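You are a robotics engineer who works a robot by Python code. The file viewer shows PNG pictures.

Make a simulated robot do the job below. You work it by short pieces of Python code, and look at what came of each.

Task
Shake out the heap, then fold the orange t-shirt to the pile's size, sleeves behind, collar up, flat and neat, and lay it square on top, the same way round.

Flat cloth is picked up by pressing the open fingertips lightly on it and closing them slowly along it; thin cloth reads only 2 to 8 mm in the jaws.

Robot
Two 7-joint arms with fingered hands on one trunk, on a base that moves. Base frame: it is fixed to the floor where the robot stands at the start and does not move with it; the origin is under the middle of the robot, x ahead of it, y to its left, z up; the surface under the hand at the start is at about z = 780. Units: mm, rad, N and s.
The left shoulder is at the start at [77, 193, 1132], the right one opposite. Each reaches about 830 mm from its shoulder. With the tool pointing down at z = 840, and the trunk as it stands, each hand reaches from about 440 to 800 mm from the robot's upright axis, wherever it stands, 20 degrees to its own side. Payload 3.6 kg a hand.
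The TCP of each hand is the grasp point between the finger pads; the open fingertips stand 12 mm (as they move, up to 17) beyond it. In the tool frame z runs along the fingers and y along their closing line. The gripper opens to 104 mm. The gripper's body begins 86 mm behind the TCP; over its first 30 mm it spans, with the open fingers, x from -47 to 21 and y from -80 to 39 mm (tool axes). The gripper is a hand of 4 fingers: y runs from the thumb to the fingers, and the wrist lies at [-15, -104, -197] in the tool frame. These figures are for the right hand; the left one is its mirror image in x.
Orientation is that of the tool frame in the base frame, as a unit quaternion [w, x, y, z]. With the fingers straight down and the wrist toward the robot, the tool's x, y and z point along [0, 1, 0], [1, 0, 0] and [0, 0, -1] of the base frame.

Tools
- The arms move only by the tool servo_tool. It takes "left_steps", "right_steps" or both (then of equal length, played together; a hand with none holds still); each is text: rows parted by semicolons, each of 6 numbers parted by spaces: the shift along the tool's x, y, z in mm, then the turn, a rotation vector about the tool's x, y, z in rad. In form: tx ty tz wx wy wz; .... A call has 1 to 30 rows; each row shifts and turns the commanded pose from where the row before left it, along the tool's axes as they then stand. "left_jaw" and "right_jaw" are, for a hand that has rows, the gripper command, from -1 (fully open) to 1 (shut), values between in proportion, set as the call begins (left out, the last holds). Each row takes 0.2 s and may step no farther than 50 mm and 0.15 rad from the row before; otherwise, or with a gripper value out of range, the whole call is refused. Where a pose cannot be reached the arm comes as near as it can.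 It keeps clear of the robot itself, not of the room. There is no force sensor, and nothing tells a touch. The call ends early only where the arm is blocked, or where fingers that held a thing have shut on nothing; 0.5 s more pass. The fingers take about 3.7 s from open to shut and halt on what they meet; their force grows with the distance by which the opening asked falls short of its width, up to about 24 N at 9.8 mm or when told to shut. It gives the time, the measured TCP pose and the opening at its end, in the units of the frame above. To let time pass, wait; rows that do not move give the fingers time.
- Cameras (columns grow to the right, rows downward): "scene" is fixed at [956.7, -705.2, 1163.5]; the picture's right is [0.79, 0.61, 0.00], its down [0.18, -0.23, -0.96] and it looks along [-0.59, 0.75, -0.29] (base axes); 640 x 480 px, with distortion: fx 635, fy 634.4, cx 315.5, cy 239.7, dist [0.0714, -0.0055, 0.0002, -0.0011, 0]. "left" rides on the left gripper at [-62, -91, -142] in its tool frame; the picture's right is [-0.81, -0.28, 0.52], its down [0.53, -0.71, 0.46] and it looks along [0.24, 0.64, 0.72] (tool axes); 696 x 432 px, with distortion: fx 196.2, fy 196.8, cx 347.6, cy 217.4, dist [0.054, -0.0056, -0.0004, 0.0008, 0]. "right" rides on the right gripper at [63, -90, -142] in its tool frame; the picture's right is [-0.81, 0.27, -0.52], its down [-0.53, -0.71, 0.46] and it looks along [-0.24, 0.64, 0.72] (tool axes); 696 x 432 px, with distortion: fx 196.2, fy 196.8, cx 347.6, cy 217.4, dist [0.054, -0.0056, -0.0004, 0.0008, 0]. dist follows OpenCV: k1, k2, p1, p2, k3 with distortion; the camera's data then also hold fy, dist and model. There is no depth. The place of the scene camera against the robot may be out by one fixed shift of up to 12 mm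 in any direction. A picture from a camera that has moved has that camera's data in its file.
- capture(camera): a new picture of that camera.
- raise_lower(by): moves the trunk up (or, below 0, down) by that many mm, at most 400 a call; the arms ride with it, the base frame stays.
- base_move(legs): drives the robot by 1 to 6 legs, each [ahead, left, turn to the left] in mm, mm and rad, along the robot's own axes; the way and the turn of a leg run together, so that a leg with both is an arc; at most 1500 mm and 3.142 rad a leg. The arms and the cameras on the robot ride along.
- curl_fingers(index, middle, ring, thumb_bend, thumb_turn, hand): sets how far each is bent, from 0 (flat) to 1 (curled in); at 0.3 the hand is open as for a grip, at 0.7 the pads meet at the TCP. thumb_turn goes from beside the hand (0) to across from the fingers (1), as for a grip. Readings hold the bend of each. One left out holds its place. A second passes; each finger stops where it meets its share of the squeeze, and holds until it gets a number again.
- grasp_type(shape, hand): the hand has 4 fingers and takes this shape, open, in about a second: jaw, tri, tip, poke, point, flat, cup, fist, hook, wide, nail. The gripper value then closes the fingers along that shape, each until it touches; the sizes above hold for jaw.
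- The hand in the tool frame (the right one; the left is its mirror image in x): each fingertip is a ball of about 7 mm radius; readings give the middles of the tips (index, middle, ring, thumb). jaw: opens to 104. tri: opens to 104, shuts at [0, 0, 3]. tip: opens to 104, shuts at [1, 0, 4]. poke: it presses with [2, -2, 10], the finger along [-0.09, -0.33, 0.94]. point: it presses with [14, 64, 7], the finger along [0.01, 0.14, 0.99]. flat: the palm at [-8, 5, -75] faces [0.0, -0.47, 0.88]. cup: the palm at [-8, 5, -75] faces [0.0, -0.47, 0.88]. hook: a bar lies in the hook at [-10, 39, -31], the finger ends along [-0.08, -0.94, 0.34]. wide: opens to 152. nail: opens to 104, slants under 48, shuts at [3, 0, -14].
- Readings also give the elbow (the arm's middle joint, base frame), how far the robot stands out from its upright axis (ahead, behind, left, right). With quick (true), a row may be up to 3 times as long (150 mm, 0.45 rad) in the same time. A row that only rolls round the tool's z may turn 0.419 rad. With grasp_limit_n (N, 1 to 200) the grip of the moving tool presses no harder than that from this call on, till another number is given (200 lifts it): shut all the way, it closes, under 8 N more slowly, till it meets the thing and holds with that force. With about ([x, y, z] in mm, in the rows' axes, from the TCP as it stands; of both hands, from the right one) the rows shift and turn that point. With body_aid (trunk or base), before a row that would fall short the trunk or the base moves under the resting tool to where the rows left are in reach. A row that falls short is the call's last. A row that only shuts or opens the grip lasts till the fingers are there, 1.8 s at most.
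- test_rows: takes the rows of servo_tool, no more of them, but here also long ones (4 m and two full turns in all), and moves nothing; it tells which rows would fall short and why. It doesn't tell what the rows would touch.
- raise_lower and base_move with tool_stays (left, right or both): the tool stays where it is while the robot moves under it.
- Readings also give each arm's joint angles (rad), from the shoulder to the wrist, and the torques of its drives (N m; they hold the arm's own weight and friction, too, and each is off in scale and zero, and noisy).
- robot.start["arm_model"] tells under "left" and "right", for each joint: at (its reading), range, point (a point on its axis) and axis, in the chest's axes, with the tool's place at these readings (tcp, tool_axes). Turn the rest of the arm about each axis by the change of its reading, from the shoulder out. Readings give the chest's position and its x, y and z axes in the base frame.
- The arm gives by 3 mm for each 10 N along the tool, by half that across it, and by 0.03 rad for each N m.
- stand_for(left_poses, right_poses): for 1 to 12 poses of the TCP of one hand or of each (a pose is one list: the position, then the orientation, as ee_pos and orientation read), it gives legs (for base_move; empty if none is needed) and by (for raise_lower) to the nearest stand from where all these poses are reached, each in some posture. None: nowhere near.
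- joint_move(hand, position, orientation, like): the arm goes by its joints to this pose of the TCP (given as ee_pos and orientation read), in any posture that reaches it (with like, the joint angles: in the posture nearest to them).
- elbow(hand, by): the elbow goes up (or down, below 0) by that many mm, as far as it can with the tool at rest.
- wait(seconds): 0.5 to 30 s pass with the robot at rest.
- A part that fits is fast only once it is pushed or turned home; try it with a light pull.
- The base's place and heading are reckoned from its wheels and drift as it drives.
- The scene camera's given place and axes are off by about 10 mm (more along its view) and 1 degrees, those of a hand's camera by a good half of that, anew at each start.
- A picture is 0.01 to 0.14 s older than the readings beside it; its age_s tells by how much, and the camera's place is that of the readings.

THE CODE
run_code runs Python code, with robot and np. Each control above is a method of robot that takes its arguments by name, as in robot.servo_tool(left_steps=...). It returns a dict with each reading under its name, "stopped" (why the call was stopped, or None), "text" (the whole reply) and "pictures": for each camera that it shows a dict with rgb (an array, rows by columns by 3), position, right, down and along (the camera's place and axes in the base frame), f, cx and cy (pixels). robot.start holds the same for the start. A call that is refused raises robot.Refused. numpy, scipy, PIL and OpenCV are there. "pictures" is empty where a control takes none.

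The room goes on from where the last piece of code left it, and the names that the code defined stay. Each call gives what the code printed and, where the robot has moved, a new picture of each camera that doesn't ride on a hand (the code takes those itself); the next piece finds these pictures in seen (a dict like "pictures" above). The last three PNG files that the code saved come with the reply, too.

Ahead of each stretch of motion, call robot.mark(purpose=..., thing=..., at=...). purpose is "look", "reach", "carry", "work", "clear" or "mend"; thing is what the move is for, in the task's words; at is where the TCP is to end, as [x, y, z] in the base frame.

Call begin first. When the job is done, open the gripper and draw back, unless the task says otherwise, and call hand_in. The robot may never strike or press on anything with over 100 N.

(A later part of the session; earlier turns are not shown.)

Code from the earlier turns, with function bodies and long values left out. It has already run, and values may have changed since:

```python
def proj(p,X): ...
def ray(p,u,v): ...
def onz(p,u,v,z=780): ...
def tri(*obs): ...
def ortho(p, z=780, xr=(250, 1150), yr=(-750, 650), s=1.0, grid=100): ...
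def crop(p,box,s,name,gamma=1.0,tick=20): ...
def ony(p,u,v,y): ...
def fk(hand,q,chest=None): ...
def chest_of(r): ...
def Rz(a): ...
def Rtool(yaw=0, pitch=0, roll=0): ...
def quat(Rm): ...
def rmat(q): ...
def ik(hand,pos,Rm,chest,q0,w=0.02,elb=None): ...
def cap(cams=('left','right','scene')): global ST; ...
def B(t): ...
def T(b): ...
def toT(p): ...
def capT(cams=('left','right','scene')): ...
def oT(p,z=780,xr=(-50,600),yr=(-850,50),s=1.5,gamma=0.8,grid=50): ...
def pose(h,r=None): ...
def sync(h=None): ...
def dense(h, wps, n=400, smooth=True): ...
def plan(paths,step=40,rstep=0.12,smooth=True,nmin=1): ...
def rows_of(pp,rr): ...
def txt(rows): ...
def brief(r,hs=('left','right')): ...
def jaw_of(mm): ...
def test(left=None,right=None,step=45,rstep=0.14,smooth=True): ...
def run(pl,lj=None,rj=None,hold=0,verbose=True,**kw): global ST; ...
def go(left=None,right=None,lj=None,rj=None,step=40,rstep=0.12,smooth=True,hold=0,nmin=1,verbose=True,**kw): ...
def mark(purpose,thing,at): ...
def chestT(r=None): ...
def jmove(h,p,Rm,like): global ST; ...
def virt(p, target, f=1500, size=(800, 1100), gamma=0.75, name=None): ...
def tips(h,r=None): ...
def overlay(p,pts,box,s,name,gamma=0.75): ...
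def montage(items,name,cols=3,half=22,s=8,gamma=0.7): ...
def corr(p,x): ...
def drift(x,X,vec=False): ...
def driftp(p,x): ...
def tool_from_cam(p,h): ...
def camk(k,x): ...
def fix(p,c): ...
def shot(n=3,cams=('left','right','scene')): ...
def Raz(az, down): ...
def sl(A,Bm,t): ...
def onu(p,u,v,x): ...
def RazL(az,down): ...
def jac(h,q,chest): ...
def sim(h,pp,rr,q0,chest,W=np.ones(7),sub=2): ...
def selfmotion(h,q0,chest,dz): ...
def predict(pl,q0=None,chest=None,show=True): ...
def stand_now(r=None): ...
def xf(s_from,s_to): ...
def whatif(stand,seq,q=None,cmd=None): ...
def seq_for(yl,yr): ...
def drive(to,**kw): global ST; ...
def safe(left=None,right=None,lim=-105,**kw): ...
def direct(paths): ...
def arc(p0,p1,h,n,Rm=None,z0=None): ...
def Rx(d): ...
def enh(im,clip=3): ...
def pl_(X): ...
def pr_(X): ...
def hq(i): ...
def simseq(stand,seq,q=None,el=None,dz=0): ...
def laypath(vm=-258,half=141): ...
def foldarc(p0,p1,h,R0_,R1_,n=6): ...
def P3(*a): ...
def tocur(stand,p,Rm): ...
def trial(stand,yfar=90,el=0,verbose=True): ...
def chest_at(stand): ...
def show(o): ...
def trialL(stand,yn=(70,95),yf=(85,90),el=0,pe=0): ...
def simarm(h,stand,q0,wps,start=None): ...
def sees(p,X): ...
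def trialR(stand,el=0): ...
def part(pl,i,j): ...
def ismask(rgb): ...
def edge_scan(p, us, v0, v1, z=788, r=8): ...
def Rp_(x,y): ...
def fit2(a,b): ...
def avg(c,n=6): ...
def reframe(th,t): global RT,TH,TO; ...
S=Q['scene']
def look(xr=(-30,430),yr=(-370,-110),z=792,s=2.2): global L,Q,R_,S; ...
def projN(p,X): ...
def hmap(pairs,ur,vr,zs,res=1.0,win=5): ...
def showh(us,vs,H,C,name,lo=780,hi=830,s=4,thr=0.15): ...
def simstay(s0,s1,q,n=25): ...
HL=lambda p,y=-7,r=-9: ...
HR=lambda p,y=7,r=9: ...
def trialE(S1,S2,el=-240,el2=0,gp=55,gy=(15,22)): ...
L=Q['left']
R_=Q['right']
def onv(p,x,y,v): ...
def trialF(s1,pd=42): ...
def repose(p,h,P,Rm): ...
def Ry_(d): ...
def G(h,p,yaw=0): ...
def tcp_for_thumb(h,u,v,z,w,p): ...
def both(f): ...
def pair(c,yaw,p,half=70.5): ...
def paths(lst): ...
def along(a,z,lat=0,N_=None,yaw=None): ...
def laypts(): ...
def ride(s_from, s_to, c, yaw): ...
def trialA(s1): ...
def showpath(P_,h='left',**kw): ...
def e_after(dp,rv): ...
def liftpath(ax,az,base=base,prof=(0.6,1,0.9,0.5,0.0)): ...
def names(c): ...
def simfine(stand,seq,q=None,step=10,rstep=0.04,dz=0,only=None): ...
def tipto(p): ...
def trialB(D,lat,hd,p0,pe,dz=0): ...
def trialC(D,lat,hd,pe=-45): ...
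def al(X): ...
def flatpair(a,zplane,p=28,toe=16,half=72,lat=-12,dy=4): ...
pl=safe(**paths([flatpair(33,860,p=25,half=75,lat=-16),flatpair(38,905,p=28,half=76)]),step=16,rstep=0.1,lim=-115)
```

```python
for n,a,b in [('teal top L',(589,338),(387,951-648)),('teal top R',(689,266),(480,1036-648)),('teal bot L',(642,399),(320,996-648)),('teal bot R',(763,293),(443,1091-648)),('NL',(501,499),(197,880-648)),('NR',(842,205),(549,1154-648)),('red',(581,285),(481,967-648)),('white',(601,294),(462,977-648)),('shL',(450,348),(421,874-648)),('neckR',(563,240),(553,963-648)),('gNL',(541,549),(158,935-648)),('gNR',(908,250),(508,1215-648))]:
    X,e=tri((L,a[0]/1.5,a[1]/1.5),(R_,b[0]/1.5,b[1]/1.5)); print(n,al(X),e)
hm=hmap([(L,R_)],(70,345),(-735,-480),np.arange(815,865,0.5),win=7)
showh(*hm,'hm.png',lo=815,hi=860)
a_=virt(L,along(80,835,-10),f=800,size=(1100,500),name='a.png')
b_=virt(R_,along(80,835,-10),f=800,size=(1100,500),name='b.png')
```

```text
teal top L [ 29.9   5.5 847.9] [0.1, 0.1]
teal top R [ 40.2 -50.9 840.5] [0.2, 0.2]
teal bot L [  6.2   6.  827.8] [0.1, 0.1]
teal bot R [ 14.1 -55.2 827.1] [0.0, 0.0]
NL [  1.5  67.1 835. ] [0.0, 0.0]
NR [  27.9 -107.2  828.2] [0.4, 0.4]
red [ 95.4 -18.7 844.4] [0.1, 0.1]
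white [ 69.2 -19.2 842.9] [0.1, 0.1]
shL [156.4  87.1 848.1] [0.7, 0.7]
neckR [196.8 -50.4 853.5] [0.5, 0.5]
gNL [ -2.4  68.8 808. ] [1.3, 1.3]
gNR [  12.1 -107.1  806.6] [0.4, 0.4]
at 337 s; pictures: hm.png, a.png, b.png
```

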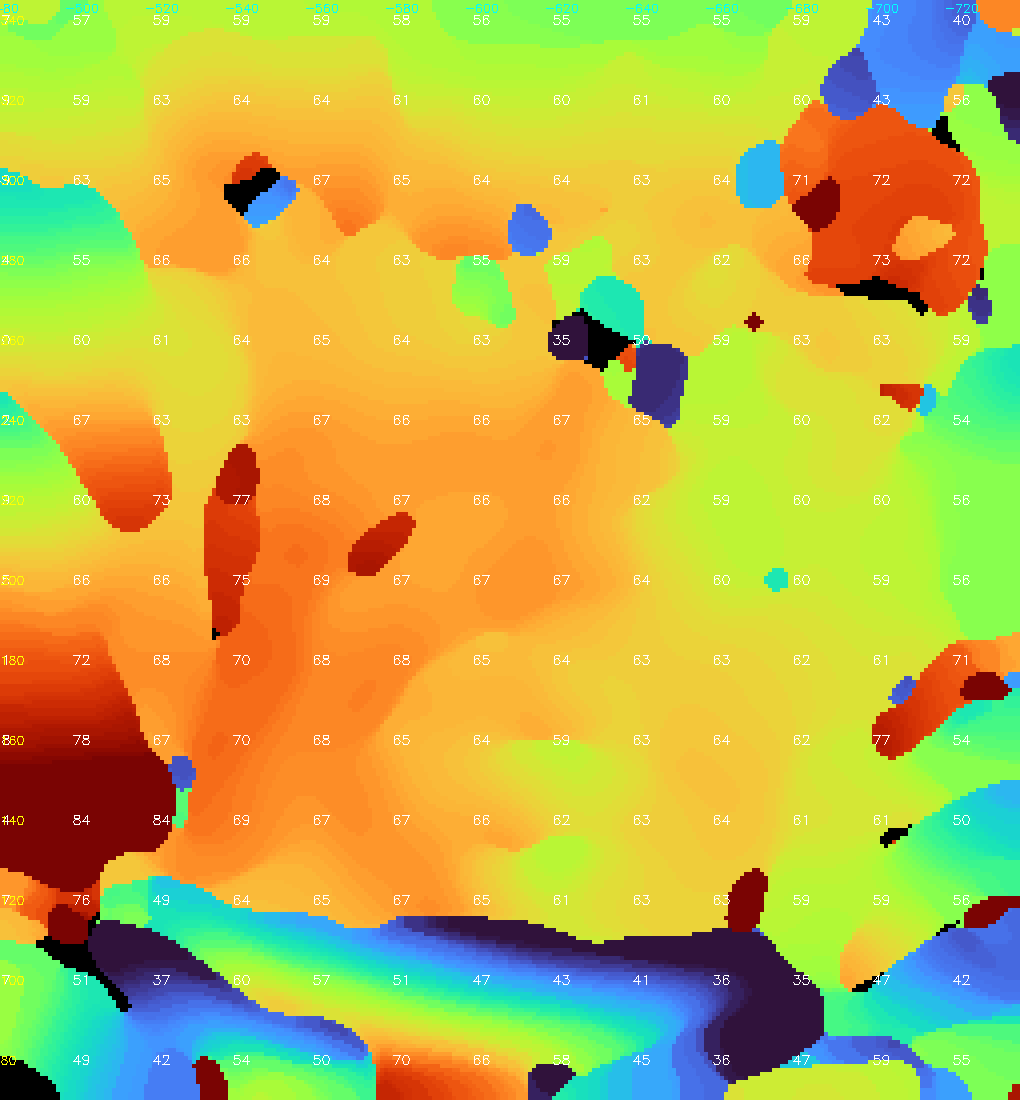

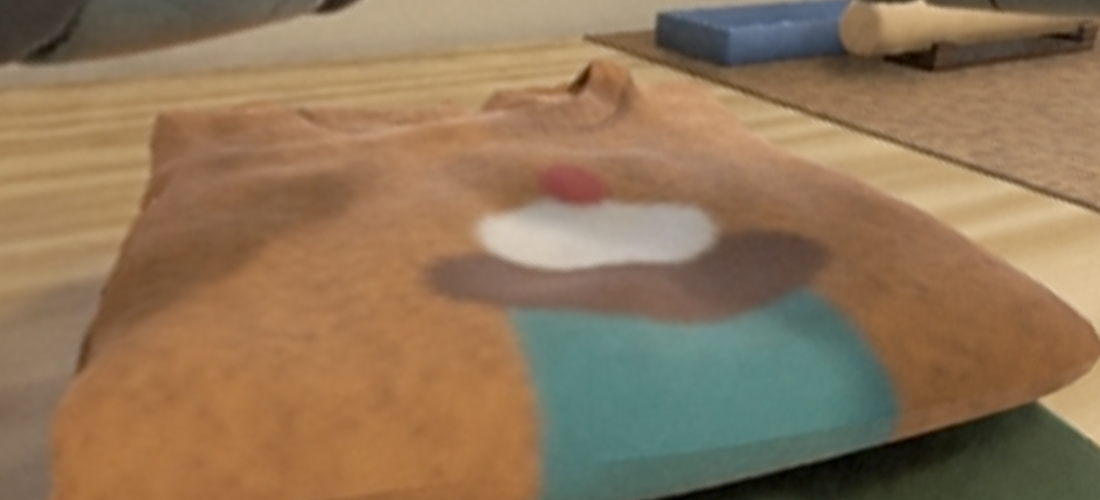

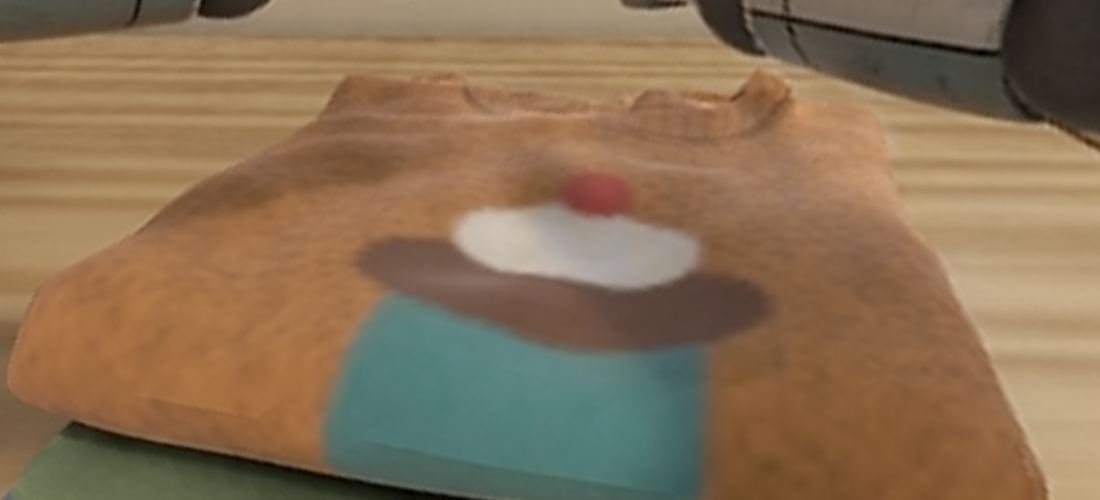

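```python
mark('clear','the orange t-shirt on the pile',along(80,935))
pl=safe(**paths([flatpair(70,1010,p=8,toe=14,half=125,lat=-20)]),step=28,rstep=0.1,lim=-115)
r=run(pl,lj=104,rj=104)
look(xr=(30,380),yr=(-780,-420),z=840,s=2)
```

```text
left rows 5 elbow v max -145.0 z min 983.0 end [  96. -145. 1052.] wrist v max -427.0 err 0.0 q [ 1.64  0.94 -1.14  2.44  0.7  -1.52  1.18]
right rows 5 elbow v max -944.0 z min 981.0 end [-161. -969. 1057.] wrist v max -696.0 err 0.0 q [ 1.65  0.97 -1.13  2.36  0.78 -1.35  1.  ]
left T [ 191.7 -500.   935.7] err [-0.  -0.4  0.7] 0.005 open 96.0 elbow [  95. -145. 1050.] q [ 1.63  0.93 -1.12  2.44  0.7  -1.52  1.18]
right T [ 140.4 -725.8  935.7] err [ 0.  -0.2  0.7] 0.004 open 96.0 elbow [-162. -970. 1057.] q [ 1.65  0.97 -1.12  2.36  0.78 -1.35  1.  ]
t 338.5 stopped None trunk [-366.0, 170.0]
at 339 s; pictures: scene, top.png, lr.png
```

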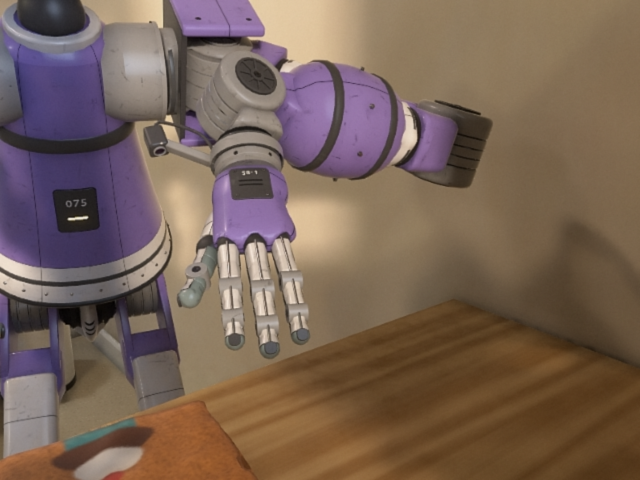

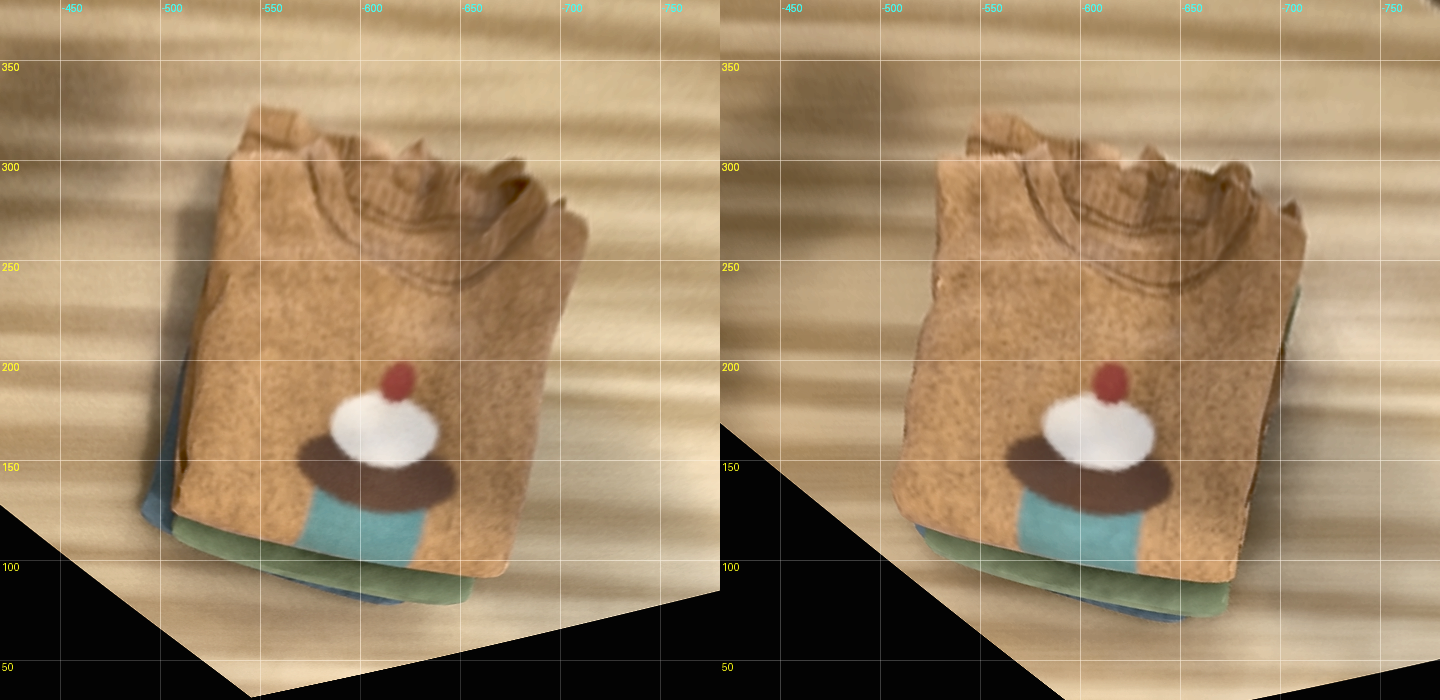

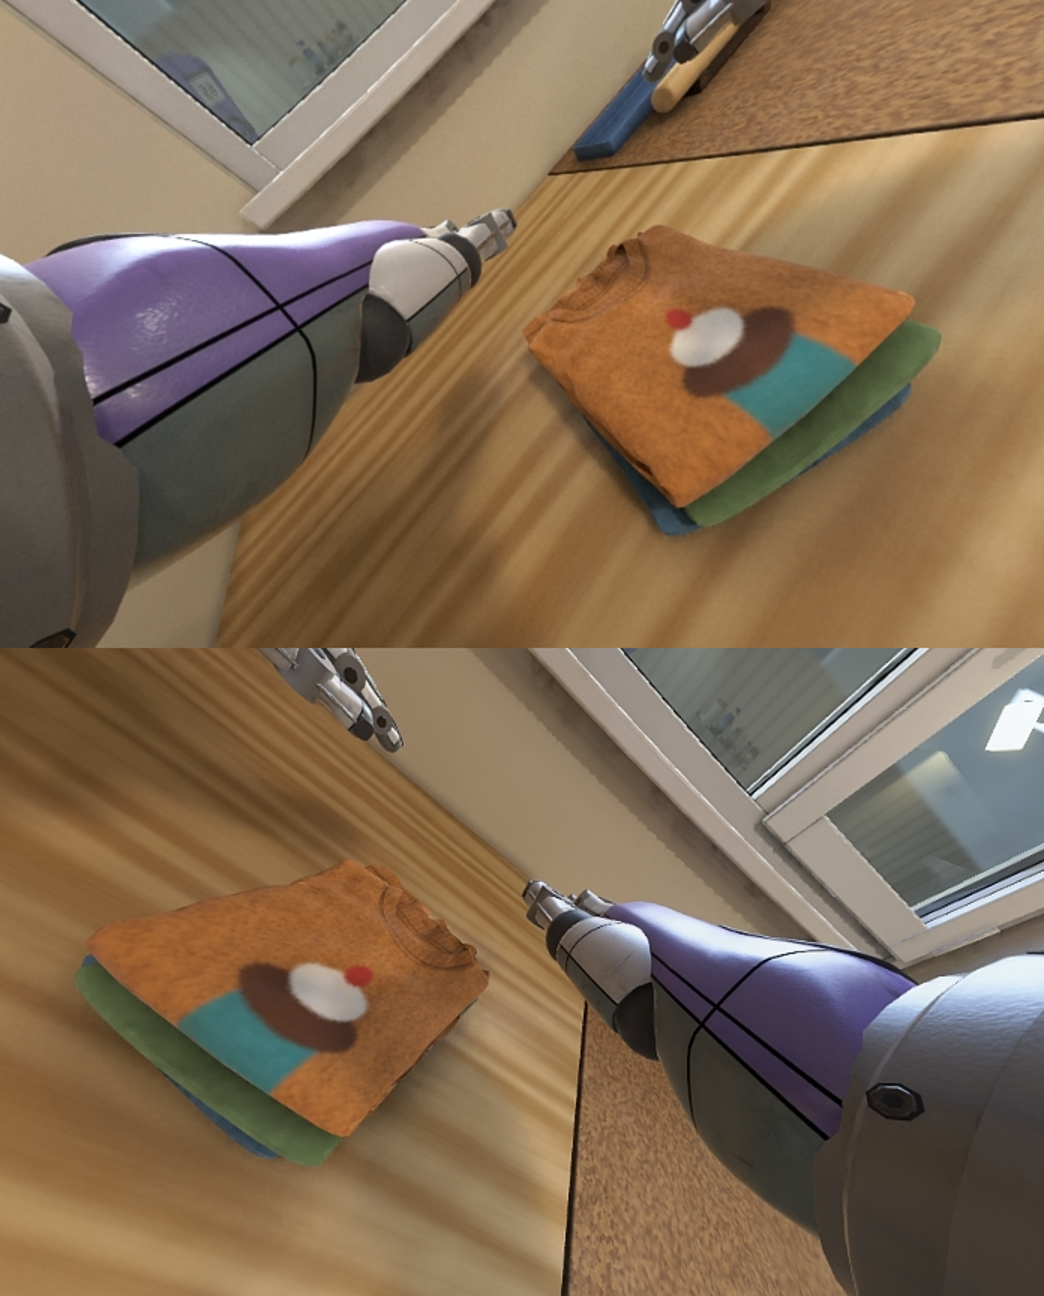

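```python
M={}
for n,a,b in [('NL',(681,506),(86,945-648)),('NR',(914,300),(347,1136-648)),('shL',(525,334),(347,861-648)),('shR',(660,226),(489,985-648)),('gNL',(703,527),(76,980-648)),('gNR',(941,338),(321,1165-648))]:
    X,e=tri((L,a[0]/1.5,a[1]/1.5),(R_,b[0]/1.5,b[1]/1.5)); M[n]=X; print(n,al(X),e)
print('width near',np.linalg.norm((M['NL']-M['NR'])[:2]).round(),'shoulders',np.linalg.norm((M['shL']-M['shR'])[:2]).round(),'green',np.linalg.norm((M['gNL']-M['gNR'])[:2]).round())
s_=stand_now()
mark('clear','the orange t-shirt on the pile',P3(-14,-613,936))
r=drive((s_[0]-180,s_[1],s_[2]))
look(xr=(30,380),yr=(-780,-420),z=840,s=2)
```

```text
NL [  3.4  68.9 832.6] [0.8, 0.8]
NR [  22.2 -102.7  829.8] [0.0, 0.0]
shL [163.5  83.3 861.4] [7.6, 7.6]
shR [198.5 -89.8 835.6] [0.0, 0.0]
gNL [ -5.1  67.6 806.8] [1.2, 1.2]
gNR [   8.8 -104.1  803.8] [0.9, 0.9]
width near 173.0 shoulders 177.0 green 172.0
stand [-4.62992e+02 -4.78676e+02 -2.96000e-01] None
left T [  10.4 -502.   935.4] err [0. 0. 0.] 0.0 open 96.0 elbow [ -85. -147. 1050.] q [ 1.63  0.93 -1.13  2.44  0.7  -1.52  1.18]
right T [ -40.9 -727.6  935.9] err [0. 0. 0.] 0.0 open 96.0 elbow [-342. -971. 1057.] q [ 1.65  0.97 -1.12  2.36  0.78 -1.35  1.  ]
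t 340.4 stopped None trunk [-366.0, 170.0]
at 340 s; pictures: scene, top.png, lr.png
```

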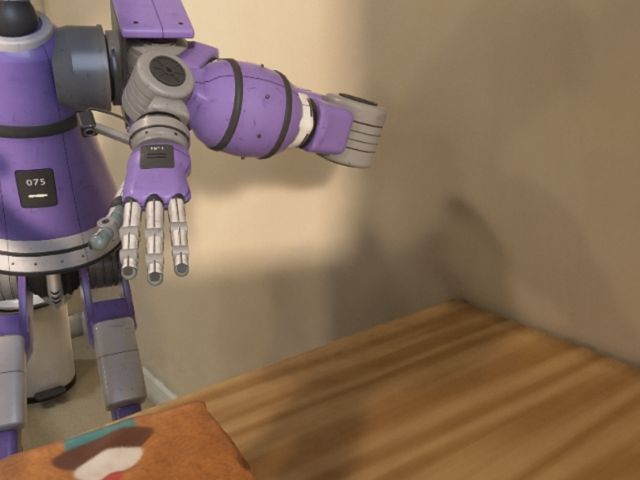

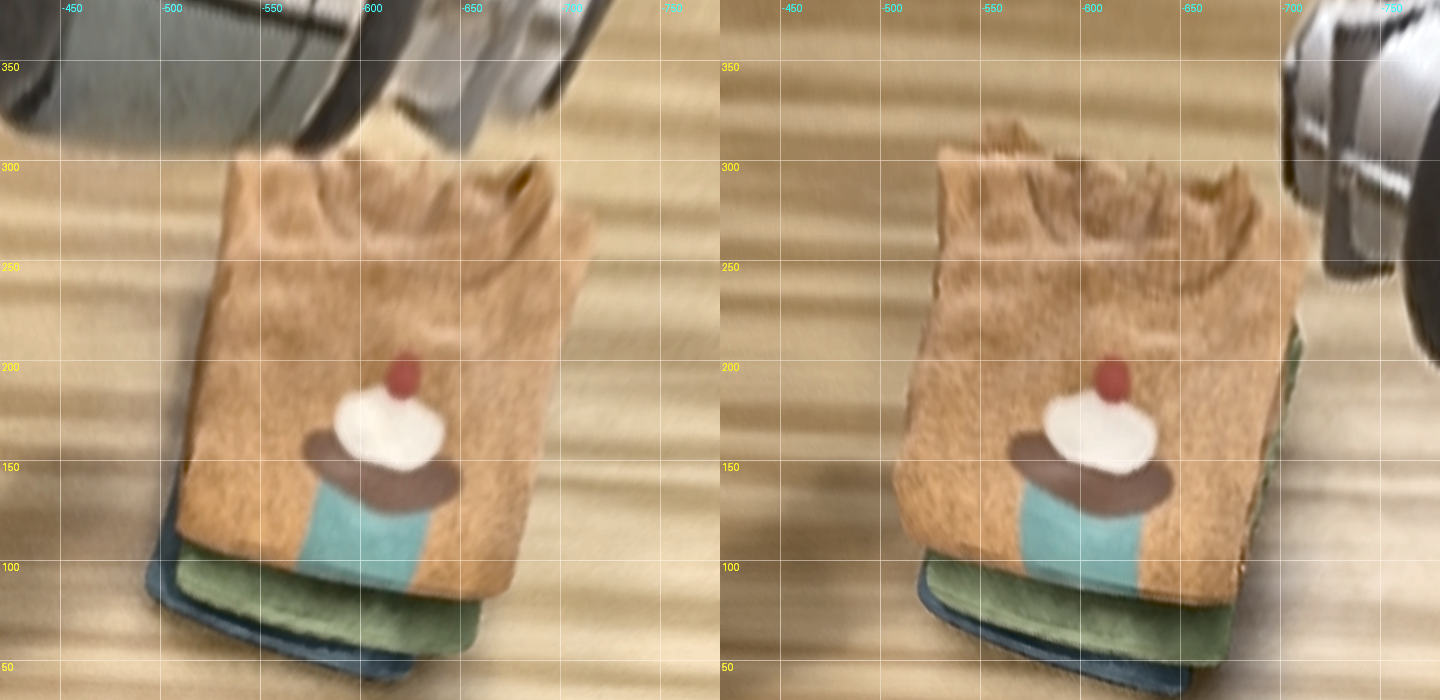

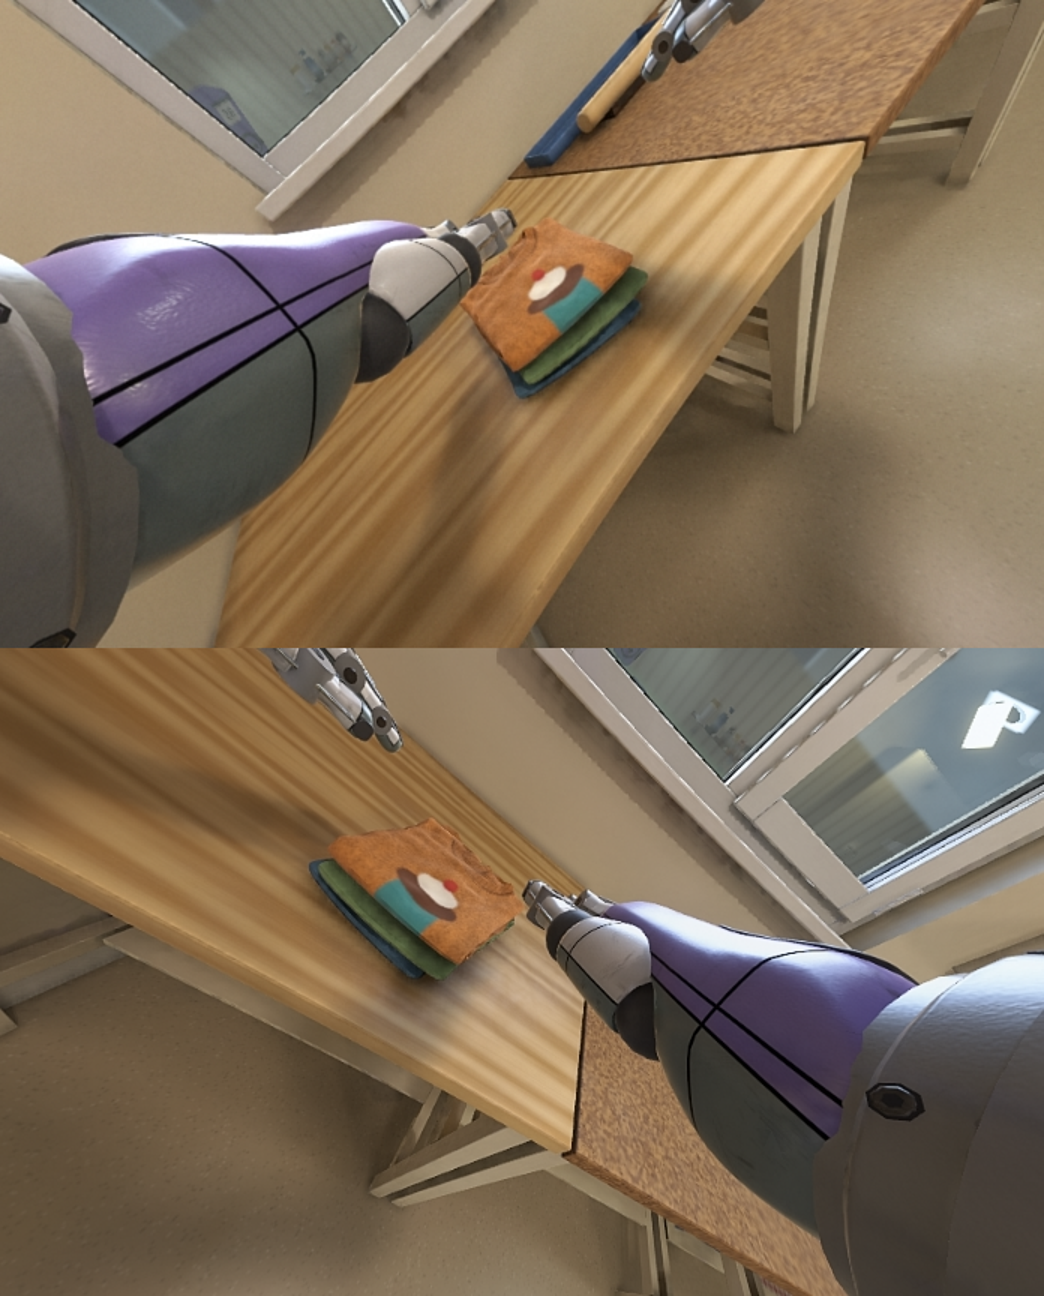

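Request:
hand_in()

```text
Handed in.
```

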